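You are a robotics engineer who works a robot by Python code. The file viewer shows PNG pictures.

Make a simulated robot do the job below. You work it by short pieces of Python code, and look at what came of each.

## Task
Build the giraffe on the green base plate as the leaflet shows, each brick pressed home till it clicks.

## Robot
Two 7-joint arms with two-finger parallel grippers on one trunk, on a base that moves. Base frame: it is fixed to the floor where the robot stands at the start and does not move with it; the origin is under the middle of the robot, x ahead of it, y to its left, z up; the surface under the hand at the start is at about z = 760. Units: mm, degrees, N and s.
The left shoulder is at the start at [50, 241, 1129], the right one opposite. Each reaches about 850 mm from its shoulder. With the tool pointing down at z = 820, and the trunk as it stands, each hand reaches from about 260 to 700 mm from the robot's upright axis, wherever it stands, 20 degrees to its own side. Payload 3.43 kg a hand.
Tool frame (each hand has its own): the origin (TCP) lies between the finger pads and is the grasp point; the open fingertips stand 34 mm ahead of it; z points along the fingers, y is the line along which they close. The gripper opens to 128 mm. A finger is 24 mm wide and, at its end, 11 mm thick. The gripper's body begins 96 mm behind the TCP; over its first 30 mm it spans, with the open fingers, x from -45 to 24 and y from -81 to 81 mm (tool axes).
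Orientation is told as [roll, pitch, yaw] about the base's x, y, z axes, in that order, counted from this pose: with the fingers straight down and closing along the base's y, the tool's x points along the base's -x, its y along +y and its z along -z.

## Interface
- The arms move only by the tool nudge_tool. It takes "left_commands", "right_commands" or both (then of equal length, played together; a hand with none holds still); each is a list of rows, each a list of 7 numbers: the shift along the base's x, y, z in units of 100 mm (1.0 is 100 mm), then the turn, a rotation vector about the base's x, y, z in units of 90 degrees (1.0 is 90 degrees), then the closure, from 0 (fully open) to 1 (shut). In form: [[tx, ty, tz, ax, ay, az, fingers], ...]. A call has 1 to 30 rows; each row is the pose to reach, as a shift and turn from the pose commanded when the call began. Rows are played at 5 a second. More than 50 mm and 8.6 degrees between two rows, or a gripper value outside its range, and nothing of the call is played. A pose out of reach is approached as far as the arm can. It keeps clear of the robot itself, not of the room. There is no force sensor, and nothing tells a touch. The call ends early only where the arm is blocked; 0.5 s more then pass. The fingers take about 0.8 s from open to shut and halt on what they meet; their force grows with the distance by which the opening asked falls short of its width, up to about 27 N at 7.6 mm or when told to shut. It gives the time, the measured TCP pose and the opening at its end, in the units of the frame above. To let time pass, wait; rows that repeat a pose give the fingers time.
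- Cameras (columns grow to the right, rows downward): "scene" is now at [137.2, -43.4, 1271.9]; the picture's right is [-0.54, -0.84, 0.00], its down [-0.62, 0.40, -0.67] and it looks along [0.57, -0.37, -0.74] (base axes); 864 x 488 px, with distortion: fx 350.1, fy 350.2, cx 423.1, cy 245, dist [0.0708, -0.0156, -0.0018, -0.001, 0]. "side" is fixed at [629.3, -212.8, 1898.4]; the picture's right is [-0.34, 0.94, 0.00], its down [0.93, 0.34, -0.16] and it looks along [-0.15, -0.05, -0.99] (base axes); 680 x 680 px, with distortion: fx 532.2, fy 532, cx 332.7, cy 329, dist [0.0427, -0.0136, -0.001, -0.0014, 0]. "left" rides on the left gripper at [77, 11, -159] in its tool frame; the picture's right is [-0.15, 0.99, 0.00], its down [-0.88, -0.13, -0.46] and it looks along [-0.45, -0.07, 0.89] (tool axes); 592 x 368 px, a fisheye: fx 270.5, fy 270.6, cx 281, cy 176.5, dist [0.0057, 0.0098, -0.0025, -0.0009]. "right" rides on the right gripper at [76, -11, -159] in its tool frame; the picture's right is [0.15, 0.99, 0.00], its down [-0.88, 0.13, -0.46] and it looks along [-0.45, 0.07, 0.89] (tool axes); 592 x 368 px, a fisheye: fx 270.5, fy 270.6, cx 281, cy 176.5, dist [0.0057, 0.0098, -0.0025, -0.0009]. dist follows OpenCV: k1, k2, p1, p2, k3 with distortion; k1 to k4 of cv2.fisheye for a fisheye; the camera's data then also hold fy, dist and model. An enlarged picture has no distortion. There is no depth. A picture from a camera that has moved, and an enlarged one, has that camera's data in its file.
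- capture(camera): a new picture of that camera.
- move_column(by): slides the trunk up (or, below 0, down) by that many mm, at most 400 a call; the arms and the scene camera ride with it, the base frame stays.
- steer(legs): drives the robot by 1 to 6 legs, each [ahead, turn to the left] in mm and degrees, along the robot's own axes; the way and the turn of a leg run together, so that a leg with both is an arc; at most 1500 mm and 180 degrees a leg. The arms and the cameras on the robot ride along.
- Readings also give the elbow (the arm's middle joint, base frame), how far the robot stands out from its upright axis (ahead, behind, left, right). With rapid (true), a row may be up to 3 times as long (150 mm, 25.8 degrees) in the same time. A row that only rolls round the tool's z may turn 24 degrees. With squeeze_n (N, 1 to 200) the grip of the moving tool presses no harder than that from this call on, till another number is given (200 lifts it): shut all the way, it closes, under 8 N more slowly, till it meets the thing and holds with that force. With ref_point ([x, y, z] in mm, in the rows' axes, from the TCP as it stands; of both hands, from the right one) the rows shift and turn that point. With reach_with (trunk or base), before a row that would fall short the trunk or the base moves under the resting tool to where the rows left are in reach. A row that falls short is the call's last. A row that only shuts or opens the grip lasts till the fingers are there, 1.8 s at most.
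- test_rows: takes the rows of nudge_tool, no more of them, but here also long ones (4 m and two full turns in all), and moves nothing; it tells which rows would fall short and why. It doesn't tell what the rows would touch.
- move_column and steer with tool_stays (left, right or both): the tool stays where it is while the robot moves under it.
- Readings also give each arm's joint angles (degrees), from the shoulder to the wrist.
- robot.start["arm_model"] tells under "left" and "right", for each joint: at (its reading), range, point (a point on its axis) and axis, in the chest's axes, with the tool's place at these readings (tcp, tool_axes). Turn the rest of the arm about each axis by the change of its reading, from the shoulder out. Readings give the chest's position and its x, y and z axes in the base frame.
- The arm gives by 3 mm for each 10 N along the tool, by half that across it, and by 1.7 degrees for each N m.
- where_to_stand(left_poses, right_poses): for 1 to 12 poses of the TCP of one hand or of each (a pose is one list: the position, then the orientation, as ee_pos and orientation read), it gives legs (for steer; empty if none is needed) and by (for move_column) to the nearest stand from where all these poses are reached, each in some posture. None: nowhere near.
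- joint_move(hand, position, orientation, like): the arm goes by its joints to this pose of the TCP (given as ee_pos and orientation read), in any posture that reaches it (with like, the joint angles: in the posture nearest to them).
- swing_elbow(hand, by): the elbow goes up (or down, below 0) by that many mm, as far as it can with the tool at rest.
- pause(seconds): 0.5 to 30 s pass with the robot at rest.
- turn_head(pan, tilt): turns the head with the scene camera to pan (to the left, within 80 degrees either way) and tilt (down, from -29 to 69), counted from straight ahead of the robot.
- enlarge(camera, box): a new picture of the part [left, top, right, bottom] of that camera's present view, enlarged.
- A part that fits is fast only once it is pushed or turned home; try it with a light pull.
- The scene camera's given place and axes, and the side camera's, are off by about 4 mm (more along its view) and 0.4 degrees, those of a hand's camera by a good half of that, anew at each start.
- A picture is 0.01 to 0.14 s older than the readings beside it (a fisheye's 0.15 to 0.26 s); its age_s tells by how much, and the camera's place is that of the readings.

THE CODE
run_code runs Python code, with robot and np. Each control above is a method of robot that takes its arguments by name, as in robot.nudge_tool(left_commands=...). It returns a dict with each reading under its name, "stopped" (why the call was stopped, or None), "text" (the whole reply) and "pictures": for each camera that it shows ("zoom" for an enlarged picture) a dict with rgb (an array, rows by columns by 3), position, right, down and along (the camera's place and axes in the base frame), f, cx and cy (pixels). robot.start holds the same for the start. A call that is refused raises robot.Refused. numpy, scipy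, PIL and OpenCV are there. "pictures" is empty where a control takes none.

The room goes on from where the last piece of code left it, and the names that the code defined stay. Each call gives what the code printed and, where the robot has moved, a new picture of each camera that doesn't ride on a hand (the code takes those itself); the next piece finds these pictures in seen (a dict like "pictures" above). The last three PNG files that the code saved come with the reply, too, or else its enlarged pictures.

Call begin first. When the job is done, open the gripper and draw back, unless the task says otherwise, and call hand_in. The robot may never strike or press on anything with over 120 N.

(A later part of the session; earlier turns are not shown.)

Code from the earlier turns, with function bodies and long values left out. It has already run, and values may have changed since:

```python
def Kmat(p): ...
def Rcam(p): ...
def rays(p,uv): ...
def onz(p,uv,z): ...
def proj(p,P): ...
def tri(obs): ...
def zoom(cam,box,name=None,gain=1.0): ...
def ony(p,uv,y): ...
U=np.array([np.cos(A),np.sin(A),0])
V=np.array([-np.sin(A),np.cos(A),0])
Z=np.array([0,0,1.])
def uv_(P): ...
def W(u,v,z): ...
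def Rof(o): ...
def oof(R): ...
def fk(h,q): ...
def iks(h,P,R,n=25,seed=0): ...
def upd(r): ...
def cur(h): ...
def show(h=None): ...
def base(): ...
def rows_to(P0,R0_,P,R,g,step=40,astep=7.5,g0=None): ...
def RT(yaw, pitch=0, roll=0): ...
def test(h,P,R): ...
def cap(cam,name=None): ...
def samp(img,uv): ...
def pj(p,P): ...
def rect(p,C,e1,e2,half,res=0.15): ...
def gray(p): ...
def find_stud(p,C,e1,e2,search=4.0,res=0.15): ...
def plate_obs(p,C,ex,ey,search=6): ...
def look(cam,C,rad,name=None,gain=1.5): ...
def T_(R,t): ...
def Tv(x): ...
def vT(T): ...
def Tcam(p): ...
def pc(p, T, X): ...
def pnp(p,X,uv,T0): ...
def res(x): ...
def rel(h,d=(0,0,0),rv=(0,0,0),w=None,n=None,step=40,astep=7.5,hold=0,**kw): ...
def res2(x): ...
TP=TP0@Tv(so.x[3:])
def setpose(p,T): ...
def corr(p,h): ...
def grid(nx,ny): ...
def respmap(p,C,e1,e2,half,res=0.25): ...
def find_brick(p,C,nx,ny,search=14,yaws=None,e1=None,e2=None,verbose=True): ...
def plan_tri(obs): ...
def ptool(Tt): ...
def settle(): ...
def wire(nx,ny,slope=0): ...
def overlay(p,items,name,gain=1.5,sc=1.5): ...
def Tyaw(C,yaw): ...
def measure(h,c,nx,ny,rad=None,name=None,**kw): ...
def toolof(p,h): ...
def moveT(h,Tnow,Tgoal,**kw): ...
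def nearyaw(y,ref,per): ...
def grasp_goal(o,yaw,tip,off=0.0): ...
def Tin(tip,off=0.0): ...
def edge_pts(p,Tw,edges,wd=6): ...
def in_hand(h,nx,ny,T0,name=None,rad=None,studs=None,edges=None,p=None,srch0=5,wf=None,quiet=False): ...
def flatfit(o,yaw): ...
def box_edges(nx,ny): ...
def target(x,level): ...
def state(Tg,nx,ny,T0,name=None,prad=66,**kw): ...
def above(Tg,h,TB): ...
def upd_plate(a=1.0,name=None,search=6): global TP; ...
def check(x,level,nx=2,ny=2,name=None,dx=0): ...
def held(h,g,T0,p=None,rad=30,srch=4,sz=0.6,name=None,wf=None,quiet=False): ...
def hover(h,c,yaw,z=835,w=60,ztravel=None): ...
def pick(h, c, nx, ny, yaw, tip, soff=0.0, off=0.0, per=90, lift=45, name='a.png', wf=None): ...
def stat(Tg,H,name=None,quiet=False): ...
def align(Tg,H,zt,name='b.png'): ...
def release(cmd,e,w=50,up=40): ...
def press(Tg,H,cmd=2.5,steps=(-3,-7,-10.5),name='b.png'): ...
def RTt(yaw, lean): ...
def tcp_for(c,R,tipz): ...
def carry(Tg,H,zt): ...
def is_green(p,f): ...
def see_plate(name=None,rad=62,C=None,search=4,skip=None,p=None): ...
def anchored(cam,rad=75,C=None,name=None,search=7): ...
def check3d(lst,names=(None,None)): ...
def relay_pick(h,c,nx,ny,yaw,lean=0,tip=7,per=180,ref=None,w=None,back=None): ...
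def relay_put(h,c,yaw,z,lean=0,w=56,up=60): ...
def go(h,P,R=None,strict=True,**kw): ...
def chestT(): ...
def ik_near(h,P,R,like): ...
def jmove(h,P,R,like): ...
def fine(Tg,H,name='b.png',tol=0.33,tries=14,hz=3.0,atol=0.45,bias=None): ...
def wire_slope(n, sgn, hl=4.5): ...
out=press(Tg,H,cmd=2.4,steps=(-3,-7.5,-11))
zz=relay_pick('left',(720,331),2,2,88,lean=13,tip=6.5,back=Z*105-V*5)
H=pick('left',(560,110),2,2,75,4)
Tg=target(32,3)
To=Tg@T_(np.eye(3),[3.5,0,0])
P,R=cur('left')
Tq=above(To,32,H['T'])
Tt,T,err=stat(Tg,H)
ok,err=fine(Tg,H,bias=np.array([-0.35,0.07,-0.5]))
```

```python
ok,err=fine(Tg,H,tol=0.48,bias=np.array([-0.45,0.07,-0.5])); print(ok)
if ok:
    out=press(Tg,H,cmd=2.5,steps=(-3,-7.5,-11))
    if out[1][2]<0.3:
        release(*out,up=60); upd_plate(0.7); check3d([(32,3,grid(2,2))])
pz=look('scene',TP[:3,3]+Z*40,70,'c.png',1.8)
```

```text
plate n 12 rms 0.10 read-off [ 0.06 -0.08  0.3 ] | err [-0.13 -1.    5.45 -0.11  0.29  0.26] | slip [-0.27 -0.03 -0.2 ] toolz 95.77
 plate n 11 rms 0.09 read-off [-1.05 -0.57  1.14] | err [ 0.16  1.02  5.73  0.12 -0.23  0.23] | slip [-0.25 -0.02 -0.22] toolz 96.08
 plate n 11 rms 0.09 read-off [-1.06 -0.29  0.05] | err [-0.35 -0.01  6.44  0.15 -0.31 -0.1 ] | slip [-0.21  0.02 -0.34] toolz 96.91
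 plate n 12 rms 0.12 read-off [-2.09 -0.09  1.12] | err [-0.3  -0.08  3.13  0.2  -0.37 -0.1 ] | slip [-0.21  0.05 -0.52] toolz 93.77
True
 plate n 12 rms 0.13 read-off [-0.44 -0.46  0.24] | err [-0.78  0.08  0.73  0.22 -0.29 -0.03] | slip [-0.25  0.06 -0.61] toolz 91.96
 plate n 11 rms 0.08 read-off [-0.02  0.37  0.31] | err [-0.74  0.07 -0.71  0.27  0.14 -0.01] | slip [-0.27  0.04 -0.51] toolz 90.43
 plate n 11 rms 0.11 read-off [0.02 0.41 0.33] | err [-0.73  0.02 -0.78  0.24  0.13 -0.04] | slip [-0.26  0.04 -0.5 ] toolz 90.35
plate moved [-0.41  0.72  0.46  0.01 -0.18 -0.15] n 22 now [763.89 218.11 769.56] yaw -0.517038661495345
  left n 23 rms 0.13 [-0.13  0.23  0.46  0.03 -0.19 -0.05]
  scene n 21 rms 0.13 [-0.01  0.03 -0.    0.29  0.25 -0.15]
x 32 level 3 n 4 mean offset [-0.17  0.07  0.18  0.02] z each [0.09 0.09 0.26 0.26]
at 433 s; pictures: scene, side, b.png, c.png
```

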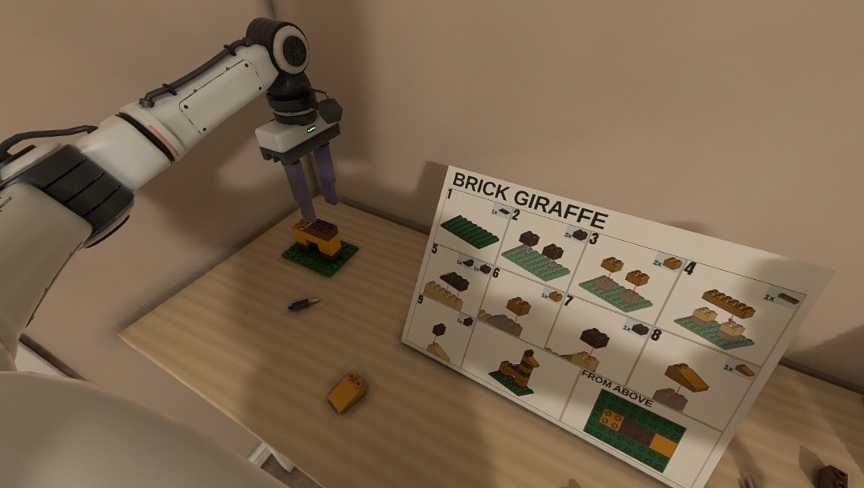

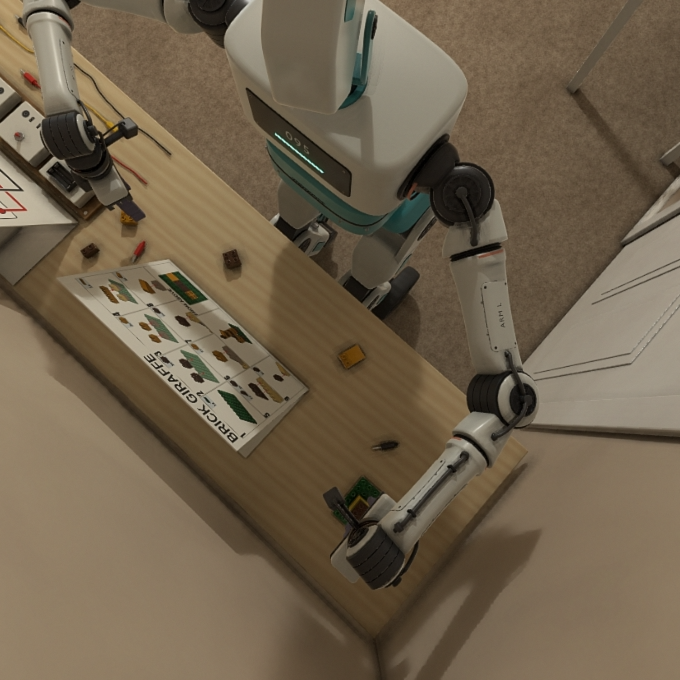

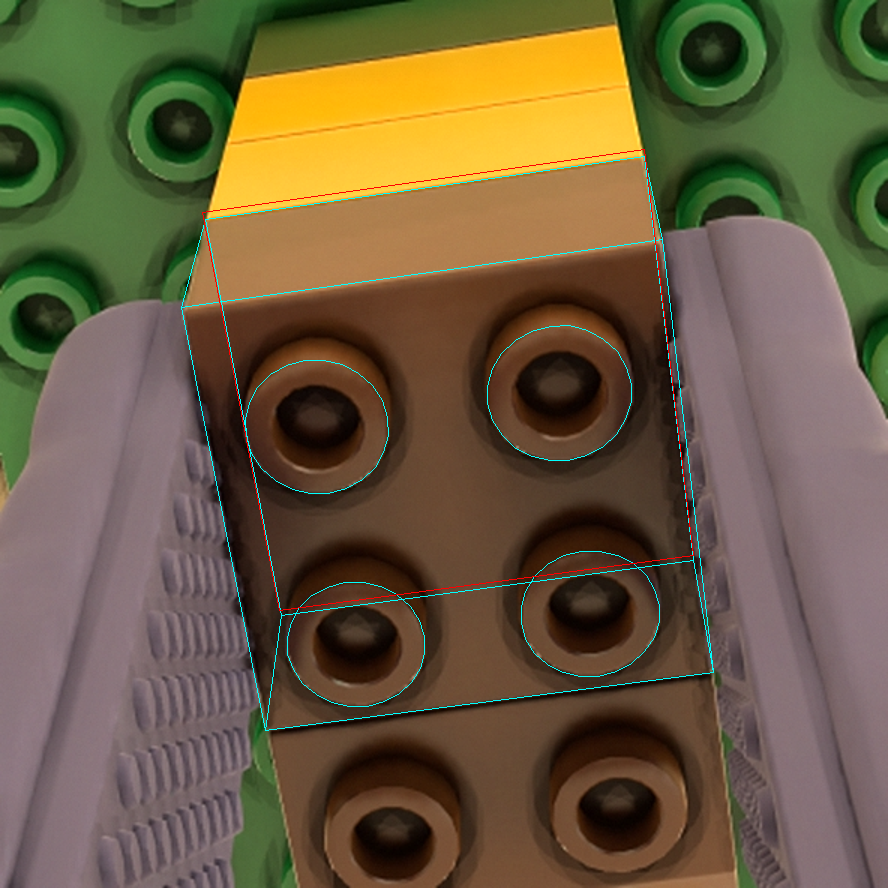

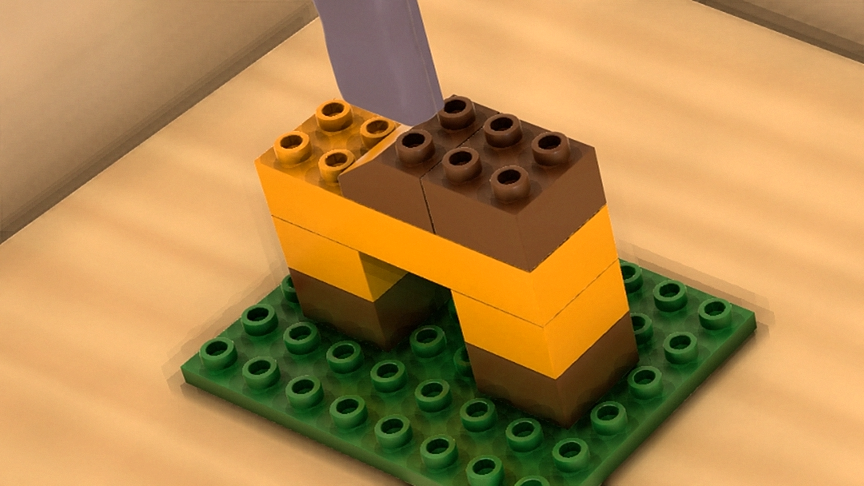

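```python
go('left',W(620,150,950),RT(70))
r=upd(robot.turn_head(pan=-28,tilt=42))
hover('right',(623,-595),-51,w=52); show('right')
zz=relay_pick('right',(623,-595),2,2,-51,tip=7,back=Z*70)
go('right',W(580,-450,875),RT(-25)); 
relay_put('right',(570,-190),10,zz); show('right')
go('right',W(590,-450,885),RT(-10)); 
R=RTt(-13,15); go('right',tcp_for((670,-590),R,90),R,w=42); settle(); show('right')
o=measure('right',(735,-605),1,2,yaws=np.arange(65,90.),name='b.png'); cap('right','c.png');
```

```text
right uvz [ 622.91 -597.33  835.8 ] ori [ -0.1  -0.1 -72. ] tyaw -51.2 grip 51.5 q [  66.   70.  -75.  117. -101.   88.  -82.] elb [ 402. -802. 1089.]
t 438.5 stopped None
brick [ 619.73 -596.04  783.1 ] yaw -51.41 scale 1.0061 n 4 rms 0.02 score 0.90 [1.   1.   1.   0.94]
 zs 784.3872579086354
brick [ 618.62 -596.67  783.1 ] yaw -51.44 scale 0.9996 n 4 rms 0.05 score 0.83 [0.9  1.   0.9  0.96]
 grasp err [ 0.8   0.59 -0.76  0.09 -0.29 -0.19] zs 783.0343208492473
 grip 30.8
right uvz [ 567.92 -189.26  858.1 ] ori [ -0.1   0.  -11. ] tyaw 9.8 grip 56.5 q [  76.   -2.  -85.   97. -103.   96.  -92.] elb [ 588. -487. 1062.]
t 450.3 stopped None
right uvz [ 661.01 -584.14  883.  ] ori [ -0.2 -15.1 -33.9] tyaw -13.1 grip 41.6 q [  72.   69.  -74.  124. -110.   87. -113.] elb [ 410. -799. 1101.]
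t 454.1 stopped None
brick [ 733.11 -607.68  783.1 ] yaw 76.30 scale 1.0031 n 2 rms 0.00 score 0.94 [1. 1.]
at 454 s; pictures: scene, side, a.png, b.png, c.png
```

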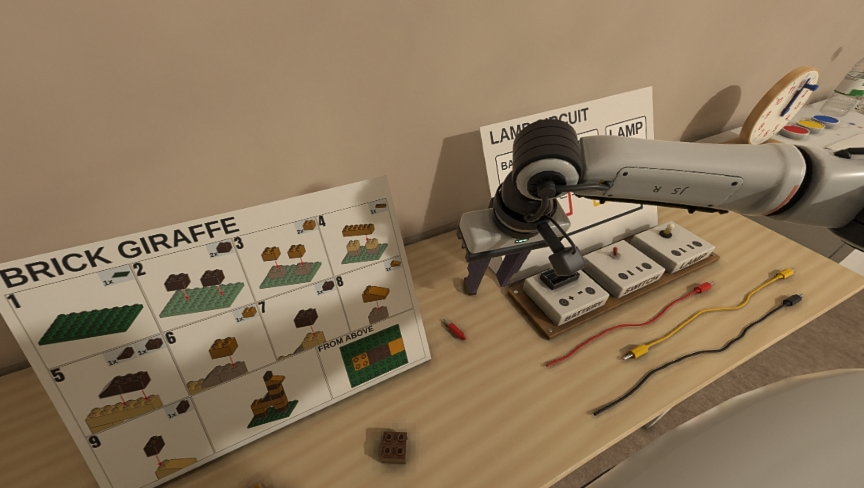

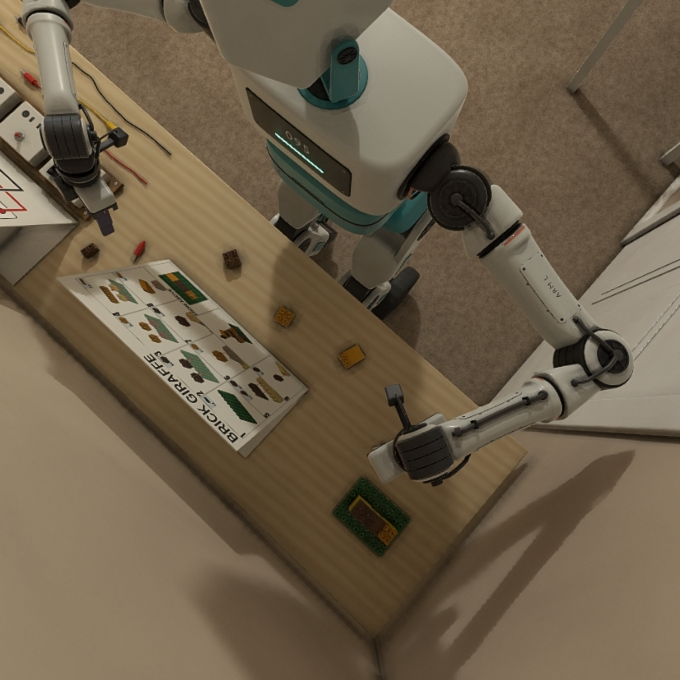

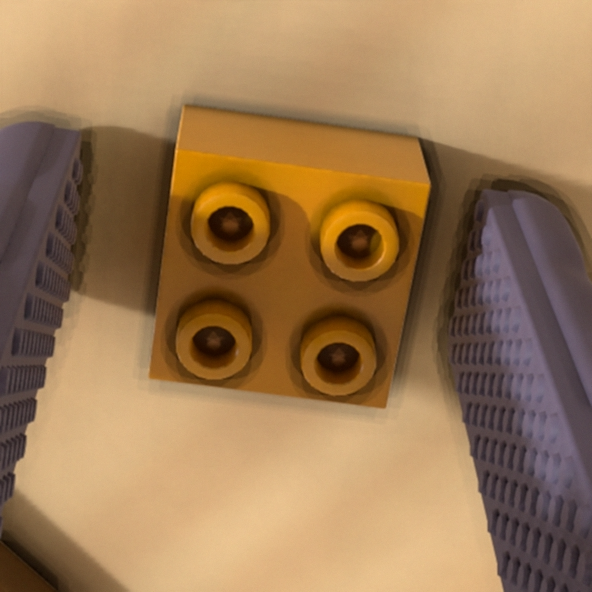

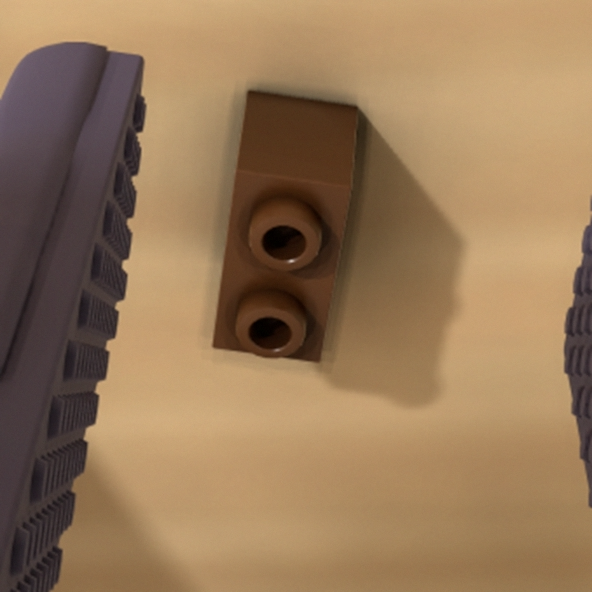

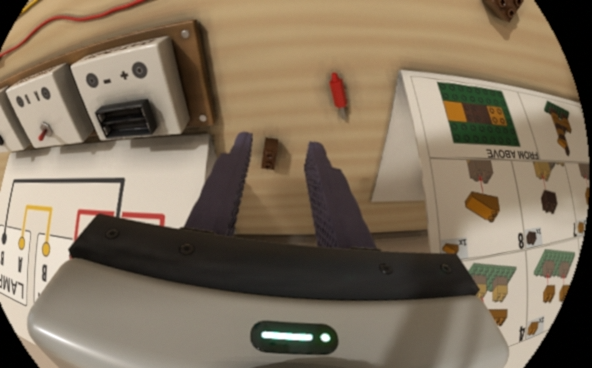

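```python
R=RTt(-13.7,15); go('right',tcp_for((727,-606),R,42),R,step=20); settle(); show('right')
zz=relay_pick('right',(733,-607),1,2,-13.7,lean=15,tip=7,ref=76.3,back=Z*60-U*15)
go('right',W(620,-560,875),R); go('right',W(585,-420,875),RTt(-30,15))
print(test('right',tcp_for((590,-275),RTt(-40,15),7),RTt(-40,15)))
relay_put('right',(590,-275),-40,zz,lean=15,w=42); show('right')
go('right',W(580,-450,890),RT(-20)); go('right',W(570,-620,930),RT(-25),w=60); show('right')
r=upd(robot.turn_head(pan=15,tilt=45))
```

```text
right uvz [ 719.48 -604.29  834.4 ] ori [  0.2 -14.7 -34.5] tyaw -13.7 grip 41.6 q [  68.   64.  -77.  109. -114.   79. -120.] elb [ 434. -786. 1082.]
t 455.9 stopped None
brick [ 732.37 -607.6   783.1 ] yaw 76.27 scale 0.9964 n 2 rms 0.00 score 0.92 [1. 1.]
 zs 782.4401255238324
brick [ 732.9  -607.34  783.1 ] yaw 76.31 scale 1.0034 n 2 rms 0.00 score 0.97 [0.98 1.  ]
 grasp err [ 0.46  0.26  1.8   0.16 -0.07 -0.14] zs 783.6190742582291
 grip 14.7
every row is in reach
right uvz [ 584.18 -270.91  858.9 ] ori [  0.1 -15.2 -60.9] tyaw -40.1 grip 42.0 q [  84.    5.  -95.  110. -106.   99.  -35.] elb [ 596. -527. 1106.]
t 468.4 stopped None
right uvz [ 569.04 -617.15  930.4 ] ori [ -0.2   0.1 -45.7] tyaw -24.9 grip 59.7 q [  87.   82.  -81.  128.  -86.   96. -109.] elb [ 350. -821. 1137.]
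t 471.2 stopped None
at 473 s; pictures: scene, side, a.png
```

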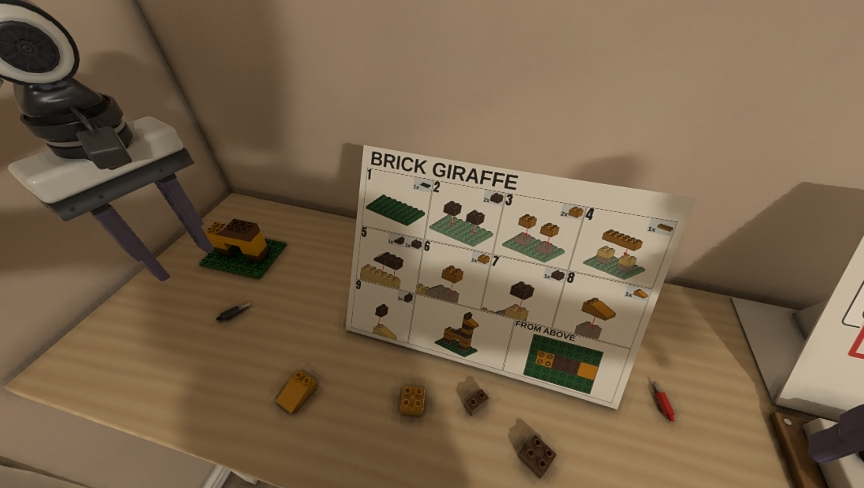

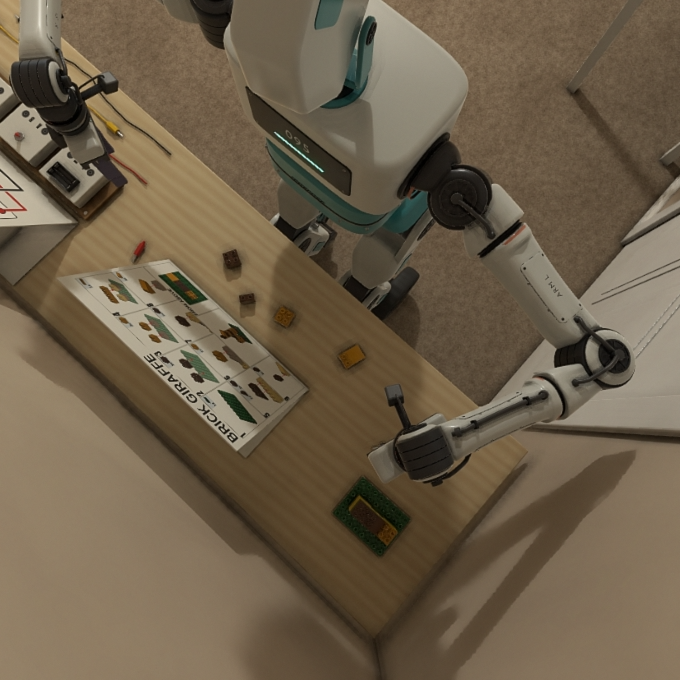

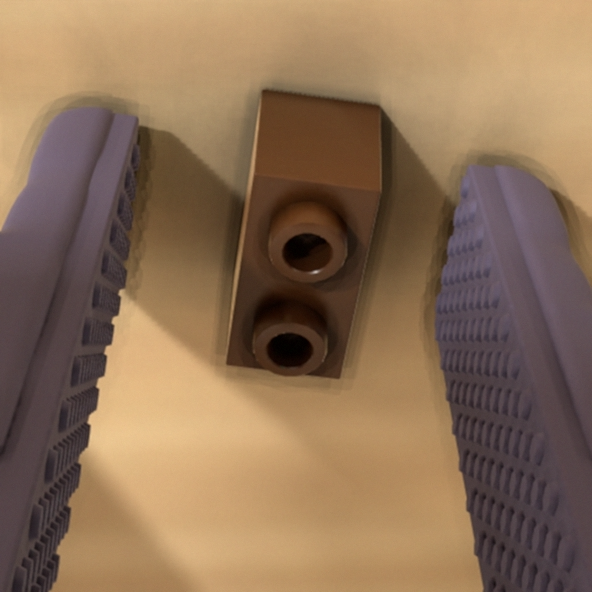

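```python
r=upd(robot.turn_head(pan=28,tilt=42))
BIAS=np.array([-0.55,0.07,-0.6])
go('left',W(585,-30,900),RT(30),w=58); hover('left',(569,-190),10,w=58); show('left')
H=pick('left',(569,-190),2,2,10,4)
go('left',W(580,-60,900),RT(35)); go('left',W(620,90,940),RT(70))
Tg=target(32,4); carry(Tg,H,945); ok,err=fine(Tg,H,tol=0.45); print(ok)
if ok:
    out=press(Tg,H,cmd=2.5,steps=(-3,-7.5,-11))
    if out[1][2]<0.3:
        release(*out,up=55); upd_plate(0.7); check3d([(32,4,grid(2,2))])
pz=look('scene',TP[:3,3]+Z*50,80,'c.png',1.8)
```

```text
left uvz [ 567.69 -188.92  833.1 ] ori [  0.1   0.4 -10.9] tyaw 9.9 grip 57.6 q [  66.   31.  -78.  122.   72. -100.   98.] elb [ 542.  109. 1025.]
t 477.8 stopped None
brick [ 568.84 -188.46  783.1 ] yaw 9.86 scale 0.9990 n 4 rms 0.01 score 0.87 [0.92 0.96 0.9  0.96]
brick [ 569.61 -188.26  783.1 ] yaw 9.89 scale 0.9971 n 4 rms 0.03 score 0.80 [0.9  0.88 0.9  0.92]
 grasp err [ 0.42 -0.33  1.35 -0.17  0.22  0.12]
 held: n 4 dev [-0.42 -0.28 -0.18 -0.03  0.51 -0.15] rms px 0.48 grip 30.8
 plate n 14 rms 0.14 read-off [-0.37 -0.75  1.08] | err [ 1.38  1.46 16.34 -0.32  0.64  0.25] | slip [-0.18 -0.08 -0.23] toolz 127.20
 plate n 13 rms 0.11 read-off [-1.27 -1.21  1.4 ] | err [ 0.38  0.67  5.19  0.12  0.09 -0.07] | slip [-0.27 -0.09 -0.2 ] toolz 116.03
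 plate n 13 rms 0.11 read-off [-0.37 -0.96  0.05] | err [-0.52  0.25  6.73  0.12  0.06 -0.13] | slip [-0.25 -0.08 -0.22] toolz 117.58
 plate n 14 rms 0.14 read-off [-0.34 -0.93  0.36] | err [-0.63  0.29  5.9   0.12  0.09 -0.1 ] | slip [-0.28 -0.08 -0.25] toolz 116.78
 plate n 13 rms 0.11 read-off [-0.84 -0.97 -0.36] | err [-0.13 -0.57  6.28  0.1  -0.02 -0.14] | slip [-0.2  -0.05 -0.32] toolz 117.24
 plate n 14 rms 0.13 read-off [ 0.48 -0.9   0.37] | err [-0.18 -0.48  5.59  0.21 -0.04 -0.02] | slip [-0.21 -0.07 -0.14] toolz 116.35
 plate n 14 rms 0.12 read-off [-0.23 -0.34  0.96] | err [ 0.09  0.59  4.75  0.1   0.02 -0.13] | slip [-0.25 -0.1  -0.22] toolz 115.60
 plate n 13 rms 0.15 read-off [ 0.54 -0.63 -0.09] | err [-0.34 -0.23  6.06 -0.11 -0.25  0.23] | slip [-0.24 -0.05 -0.39] toolz 117.08
 plate n 14 rms 0.13 read-off [-0.55 -0.53  0.38] | err [-0.31  0.07  4.05  0.04 -0.04  0.28] | slip [-0.25 -0.06 -0.23] toolz 114.91
True
 plate n 13 rms 0.12 read-off [ 0.54 -1.4   1.15] | err [-0.96  0.24  2.18  0.2  -0.2   0.3 ] | slip [-0.25 -0.02 -0.44] toolz 113.86
 plate n 13 rms 0.12 read-off [-0.11 -0.68  0.13] | err [-0.72  0.23 -0.39  0.36  0.02  0.34] | slip [-0.29 -0.05 -0.37] toolz 111.21
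 plate n 13 rms 0.11 read-off [-0.52 -0.48  1.66] | err [-0.72  0.23 -0.48  0.13  0.2   0.28] | slip [-0.29 -0.08 -0.25] toolz 110.99
plate moved [ 0.42 -1.69  0.16 -0.04 -0.19 -0.01] n 23 now [762.7  217.82 769.56] yaw -0.5273726252464783
  left n 23 rms 0.09 [ 0.12 -0.45 -0.13 -0.01 -0.18 -0.01]
  scene n 21 rms 0.13 [-0.35  1.19  0.03  0.26  0.22 -0.02]
x 32 level 4 n 4 mean offset [-0.3   0.14  0.04  0.02] z each [-0.03 -0.07  0.16  0.1 ]
at 507 s; pictures: scene, side, a.png, b.png, c.png
```

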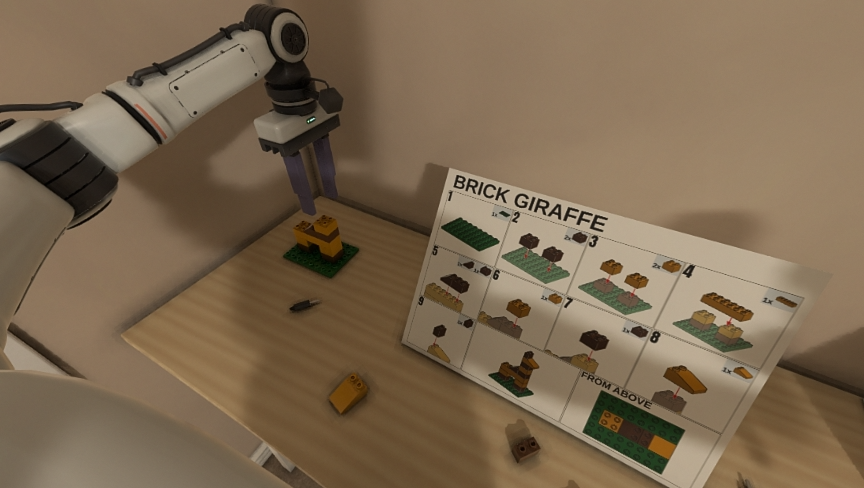

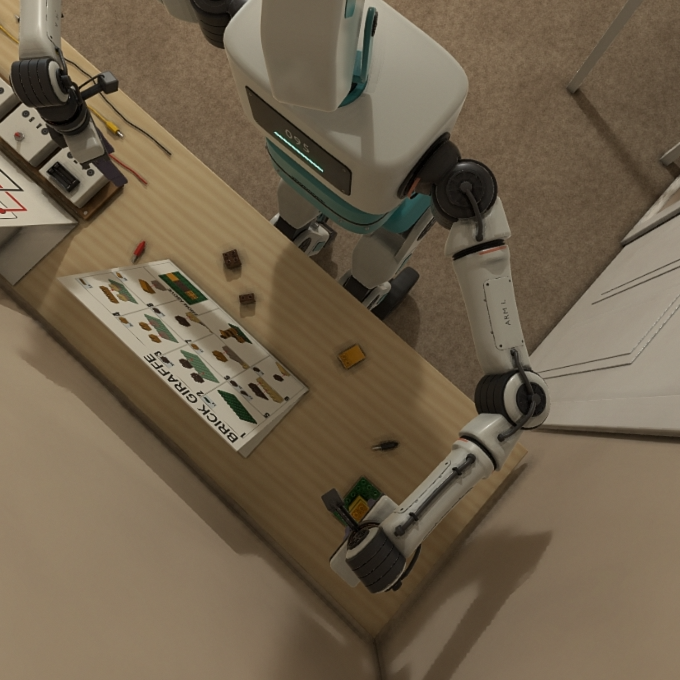

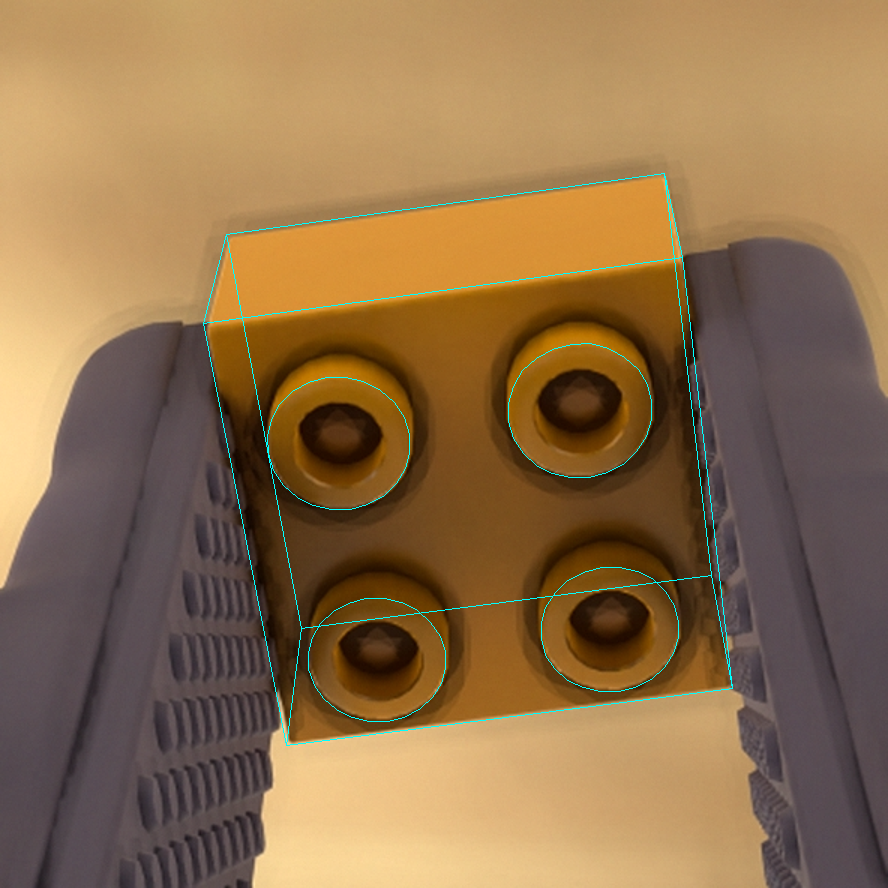

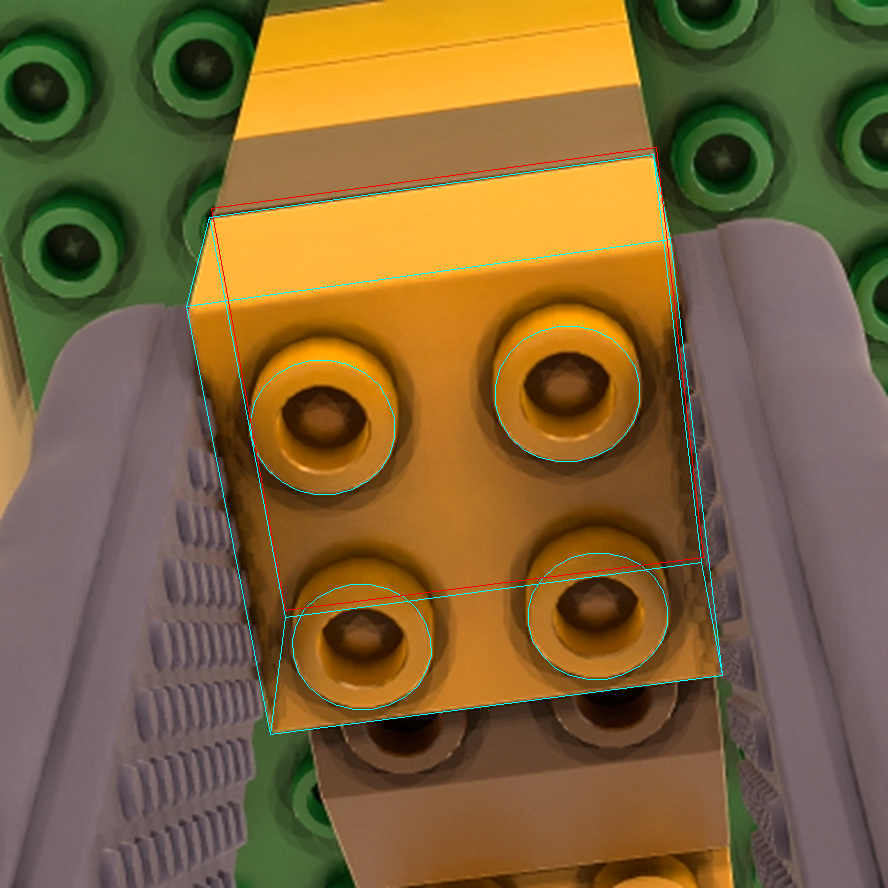

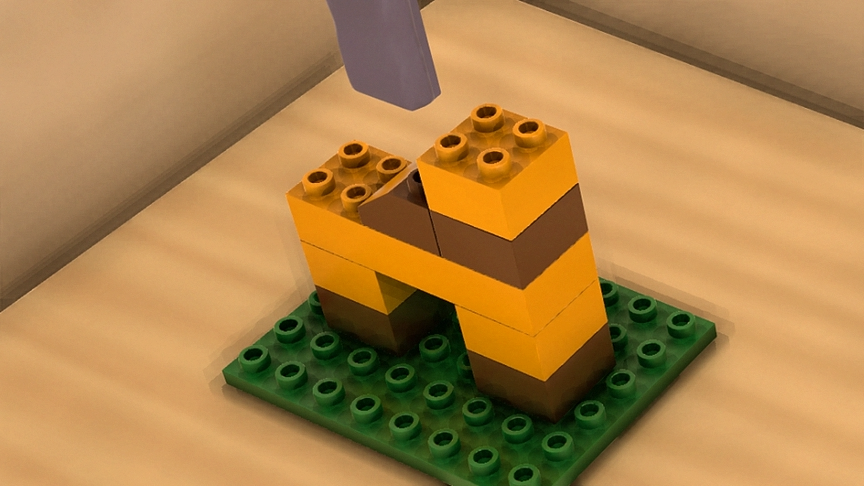

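```python
go('left',W(640,100,955),RT(60),w=56); go('left',W(585,-150,890),RT(0)); 
print(test('left',W(549,-361,797),RT(-29.8)))
go('left',W(560,-330,870),RT(-25)); show('left')
hover('left',(549,-361),-29.8,w=56); show('left')
H=pick('left',(549,-361),2,2,-29.8,4,lift=55)
go('left',W(580,-150,900),RT(10)); go('left',W(620,90,960),RT(70)); show('left')
Tg=target(32,5); carry(Tg,H,965); ok,err=fine(Tg,H,tol=0.45,bias=np.array([-0.65,0.12,-0.6])); print(ok)
```

```text
every row is in reach
left uvz [ 560.37 -329.91  871.6 ] ori [ -0.2  -0.6 -45.4] tyaw -24.6 grip 55.6 q [ 76.   4. -84. 106.  77. -98.  75.] elb [ 591.  -29. 1067.]
t 512.3 stopped None
left uvz [ 548.3  -363.16  836.  ] ori [ -0.3  -0.1 -50.7] tyaw -29.9 grip 55.6 q [ 73.  -2. -88. 100.  74. -95.  71.] elb [ 583.  -62. 1054.]
t 514.1 stopped None
brick [ 544.12 -359.93  783.1 ] yaw -29.99 scale 0.9962 n 4 rms 0.01 score 0.98 [0.98 1.   0.92 0.94]
brick [ 546.45 -361.1   783.1 ] yaw -29.85 scale 1.0021 n 4 rms 0.05 score 0.93 [1.   1.   0.92 0.94]
 grasp err [-0.54  0.59 -0.26  0.25  0.08 -0.34]
 held: n 4 dev [-0.31 -0.45 -0.32 -0.08  0.45  0.32] rms px 0.44 grip 30.7
left uvz [621.56  86.88 960.7 ] ori [-0.1  0.3 49.3] tyaw 70.1 grip 30.7 q [  76.   75.  -63.  115.   93. -104.  110.] elb [ 388.  260. 1123.]
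t 522.6 stopped None
 plate n 13 rms 0.11 read-off [-0.26  1.67  0.39] | err [ 3.18  0.36 14.6   0.09  0.25 -0.01] | slip [-0.17 -0.01 -0.37] toolz 143.34
 plate n 14 rms 0.14 read-off [-0.89  1.25  0.7 ] | err [-1.14 -0.49  6.38  0.15  0.19 -0.03] | slip [-0.17 -0.   -0.37] toolz 135.12
 plate n 13 rms 0.12 read-off [-0.74  0.56  0.45] | err [-0.57 -0.22  5.52 -0.26 -0.05 -0.05] | slip [-0.16 -0.01 -0.35] toolz 134.23
 plate n 14 rms 0.14 read-off [-0.62  1.28  1.27] | err [-0.81 -0.44  6.06 -0.26 -0.09 -0.02] | slip [-0.18  0.06 -0.63] toolz 135.06
 plate n 13 rms 0.12 read-off [-1.08  1.03  0.35] | err [ 0.14 -0.12  6.    0.16  0.2  -0.05] | slip [-0.15 -0.03 -0.37] toolz 134.74
 plate n 13 rms 0.12 read-off [-0.46  0.88  0.6 ] | err [-0.36 -0.06  3.44  0.16  0.16  0.21] | slip [-0.16  0.01 -0.44] toolz 132.24
True
at 532 s; pictures: scene, side, a.png, b.png
```

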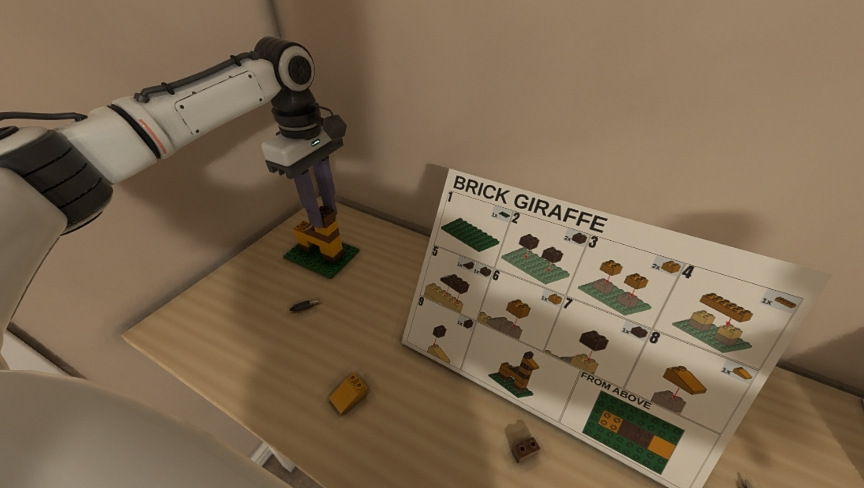

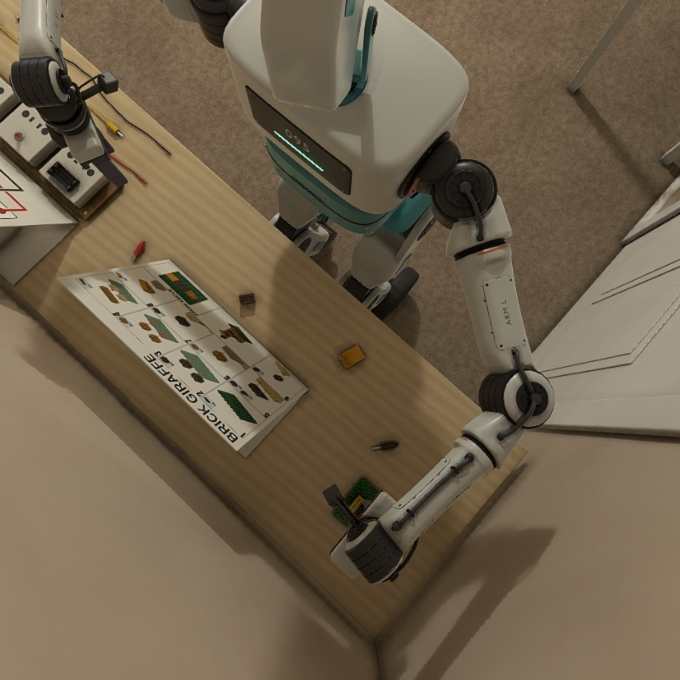

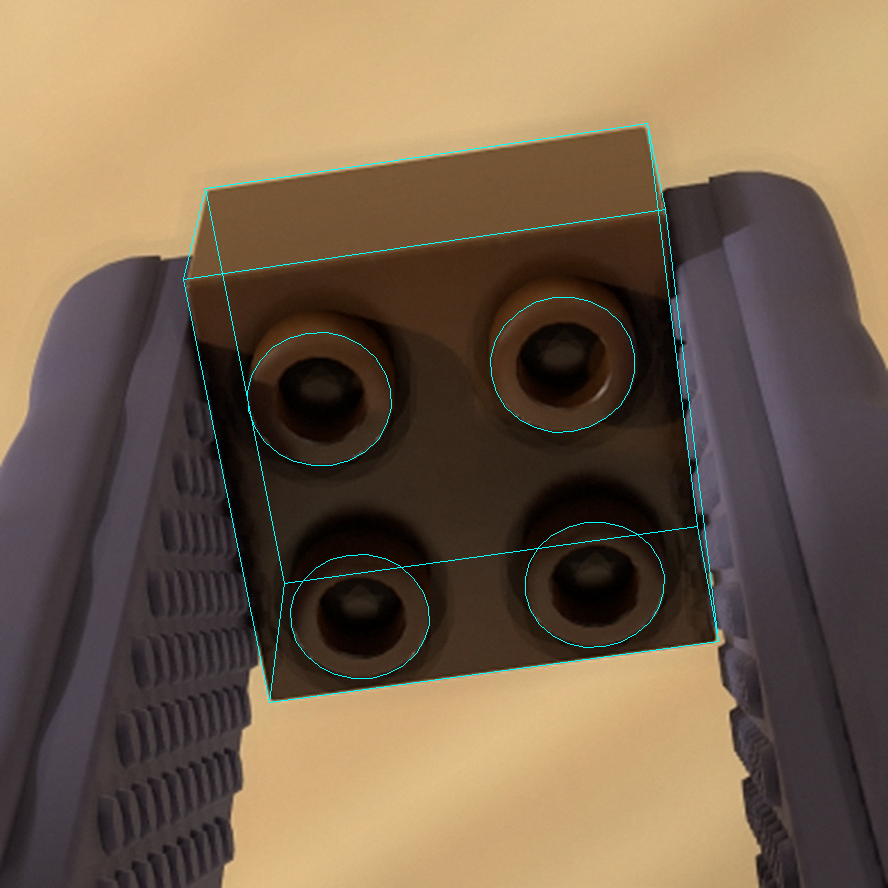

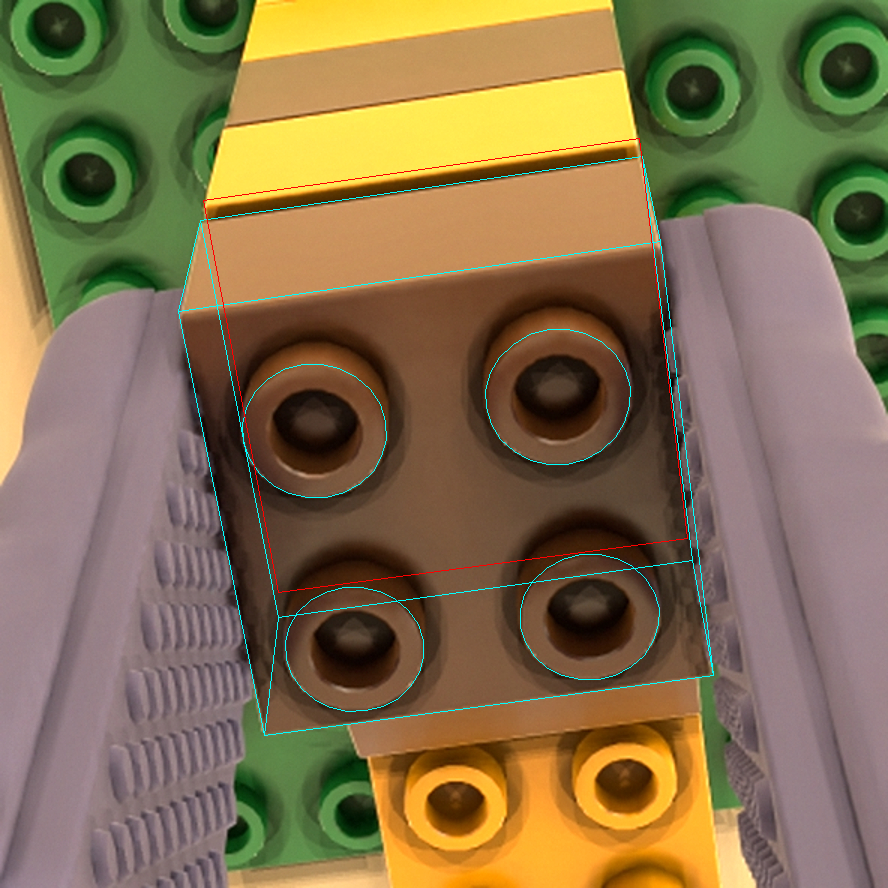

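```python
out=press(Tg,H,cmd=2.4,steps=(-3,-7.5,-11))
if out[1][2]<0.3:
    release(*out,up=55); upd_plate(0.7); check3d([(32,5,grid(2,2))])
    pz=look('scene',TP[:3,3]+Z*60,90,'c.png',1.8)
    go('left',W(640,110,970),RT(55),w=58); go('left',W(550,-20,880),RT(0)); settle()
    o=measure('left',(558,-22),1,2,rad=50,search=18,name='a.png')
```

```text
plate n 14 rms 0.13 read-off [-0.26  0.35  0.75] | err [-0.67  0.11  1.28  0.36  0.24  0.22] | slip [-0.15 -0.02 -0.41] toolz 130.65
 plate n 13 rms 0.11 read-off [-2.33 -0.67  1.85] | err [-0.67  0.08 -0.89  0.42  0.33  0.2 ] | slip [-0.2   0.   -0.55] toolz 128.62
 plate n 13 rms 0.11 read-off [-2.32 -0.78  1.84] | err [-0.78  0.2  -0.97  0.36  0.38  0.2 ] | slip [-0.22  0.01 -0.57] toolz 128.56
plate moved [-0.06  1.09  1.41  0.04 -0.26 -0.28] n 24 now [763.46 217.86 769.55] yaw -0.7224531123922127
  left n 24 rms 0.11 [ 0.01  0.31  1.58  0.05 -0.24 -0.09]
  scene n 21 rms 0.12 [-0.18 -0.21 -0.18  0.26  0.24 -0.11]
x 32 level 5 n 4 mean offset [-0.05 -0.06  0.18  0.05] z each [0.07 0.22 0.14 0.29]
brick [555.22 -26.8  783.1 ] yaw -18.00 scale 0.9932 n 2 rms 0.00 score 0.93 [1. 1.]
at 544 s; pictures: scene, side, b.png, c.png, a.png
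```

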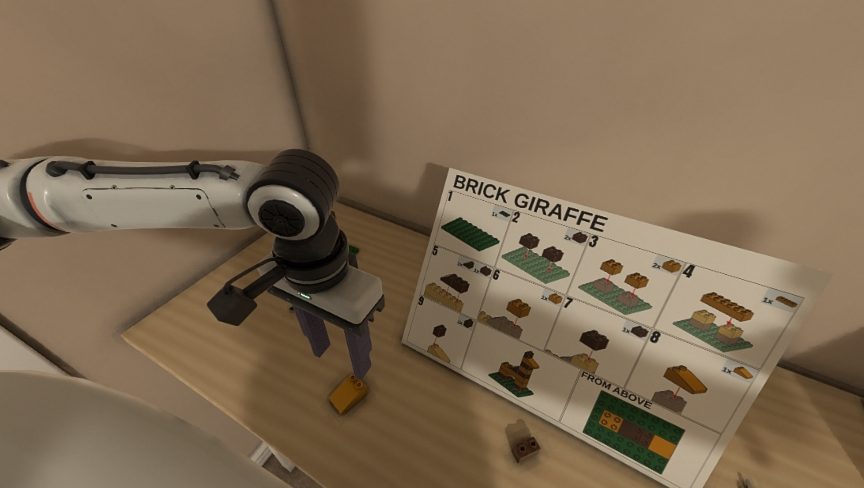

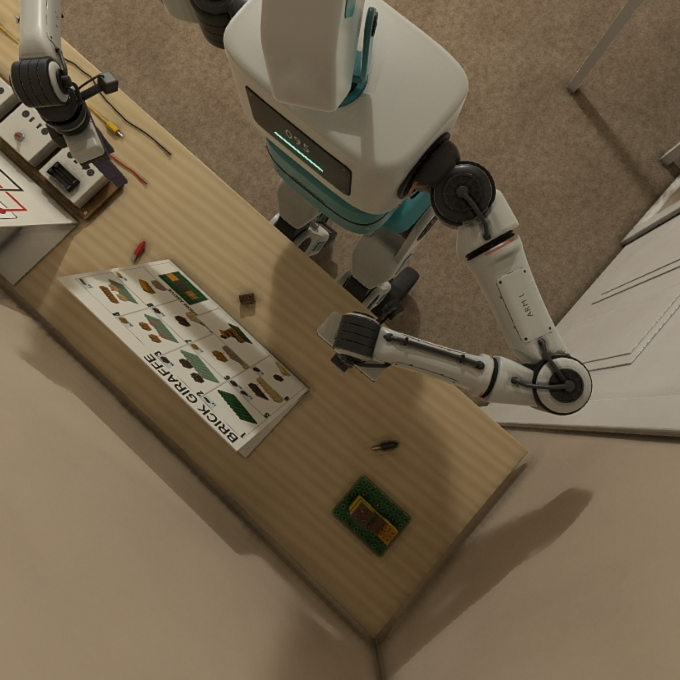

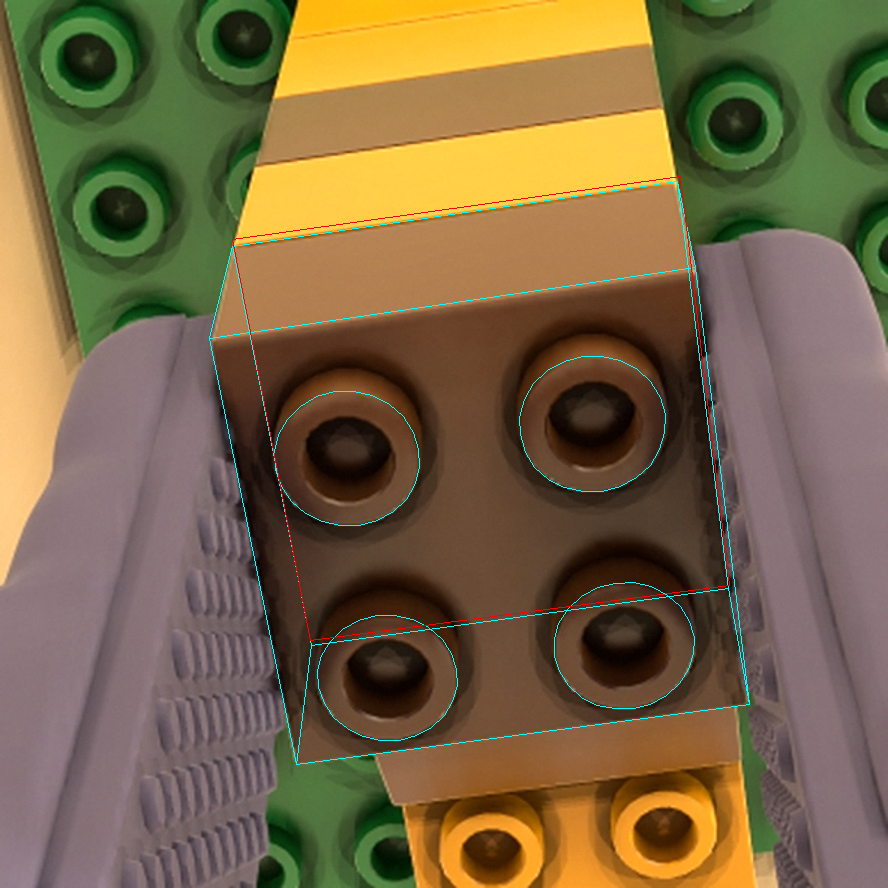

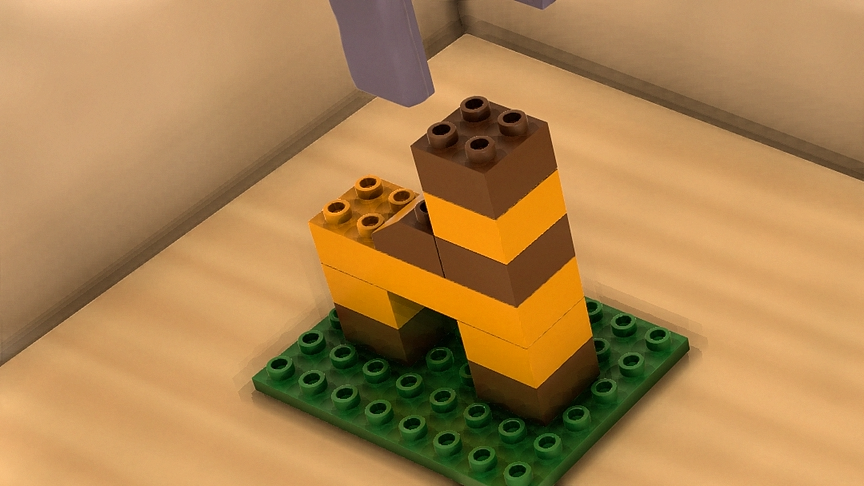

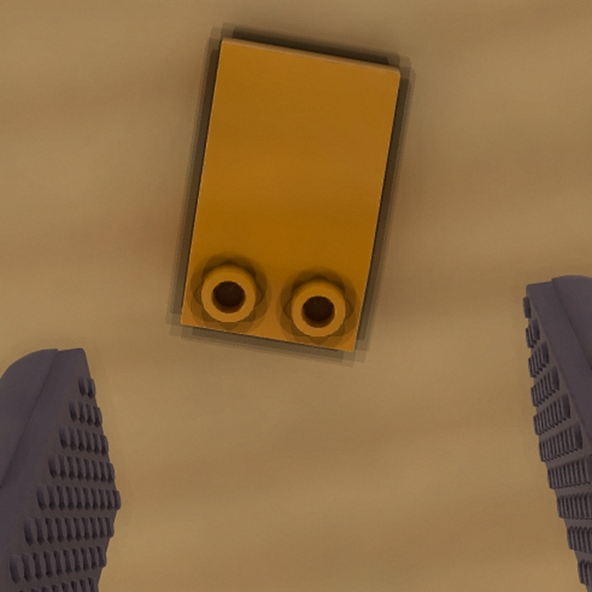

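```python
c=uv_(o['C']); c2=uv_(o['C']+RT(-18)[:,0]*8)
hover('left',c2,-18,w=58)
H=pick('left',c,1,2,-18,3.5,soff=-16,off=-8,per=180,wf=wire_slope(3,-1,7.5))
r=upd(robot.move_column(by=40)); base()
go('left',W(600,60,960),RT(45)); go('left',W(640,120,985),RT(80)); show('left')
Tg=target(40,6); carry(Tg,H,985); show('left'); ok,err=fine(Tg,H,tol=0.42,bias=np.array([-0.55,0.08,-0.8])); print(ok)
pz=look('scene',Tg[:3,3],55,'c.png',1.8)
```

```text
brick [554.78 -26.2  783.1 ] yaw -17.99 scale 0.9976 n 2 rms 0.00 score 0.88 [1. 1.]
brick [555.65 -28.21 783.1 ] yaw -18.05 scale 0.9951 n 2 rms 0.00 score 0.83 [1. 1.]
 grasp err [ 0.44 -0.32 -0.56  0.25  0.09  0.1 ]
 held: n 2 dev [-0.46 -0.29 -0.7  -0.01 -0.03  0.17] rms px 0.30 grip 30.6
base uv [ 240.62 -275.51] head 0.1999999999999993 out [383.0, 280.0, 581.0, 608.0] chest [122.7, -341.1, 1178.1]
left uvz [639.44 117.53 985.8 ] ori [-0.3 -0.3 59.1] tyaw 79.9 grip 30.6 q [  72.   76.  -62.  110.   89. -101.  113.] elb [ 381.  261. 1165.]
t 553.8 stopped None
left uvz [761.54 181.88 933.1 ] ori [ 0.1  0.2 68.4] tyaw 89.2 grip 30.6 q [ 72.  57. -64.  70.  78. -97.  99.] elb [ 463.  219. 1138.]
t 556.5 stopped None
 plate n 12 rms 0.09 read-off [-1.43 -1.23  0.39] | err [ 3.94 -1.4  15.45 -0.1  -0.31 -0.1 ] | slip [-0.07 -0.1  -0.17] toolz 162.53
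 plate n 16 rms 0.14 read-off [-1.45 -0.1   1.24] | err [-0.05  0.02  5.14  0.17  0.41  0.12] | slip [-0.05  0.01 -0.29] toolz 152.44
 plate n 15 rms 0.11 read-off [ 0.2  -1.06  1.05] | err [-0.44 -0.16  3.39  0.15  0.36 -0.17] | slip [-0.12 -0.09 -0.19] toolz 150.59
True
at 559 s; pictures: scene, side, a.png, b.png, c.png
```

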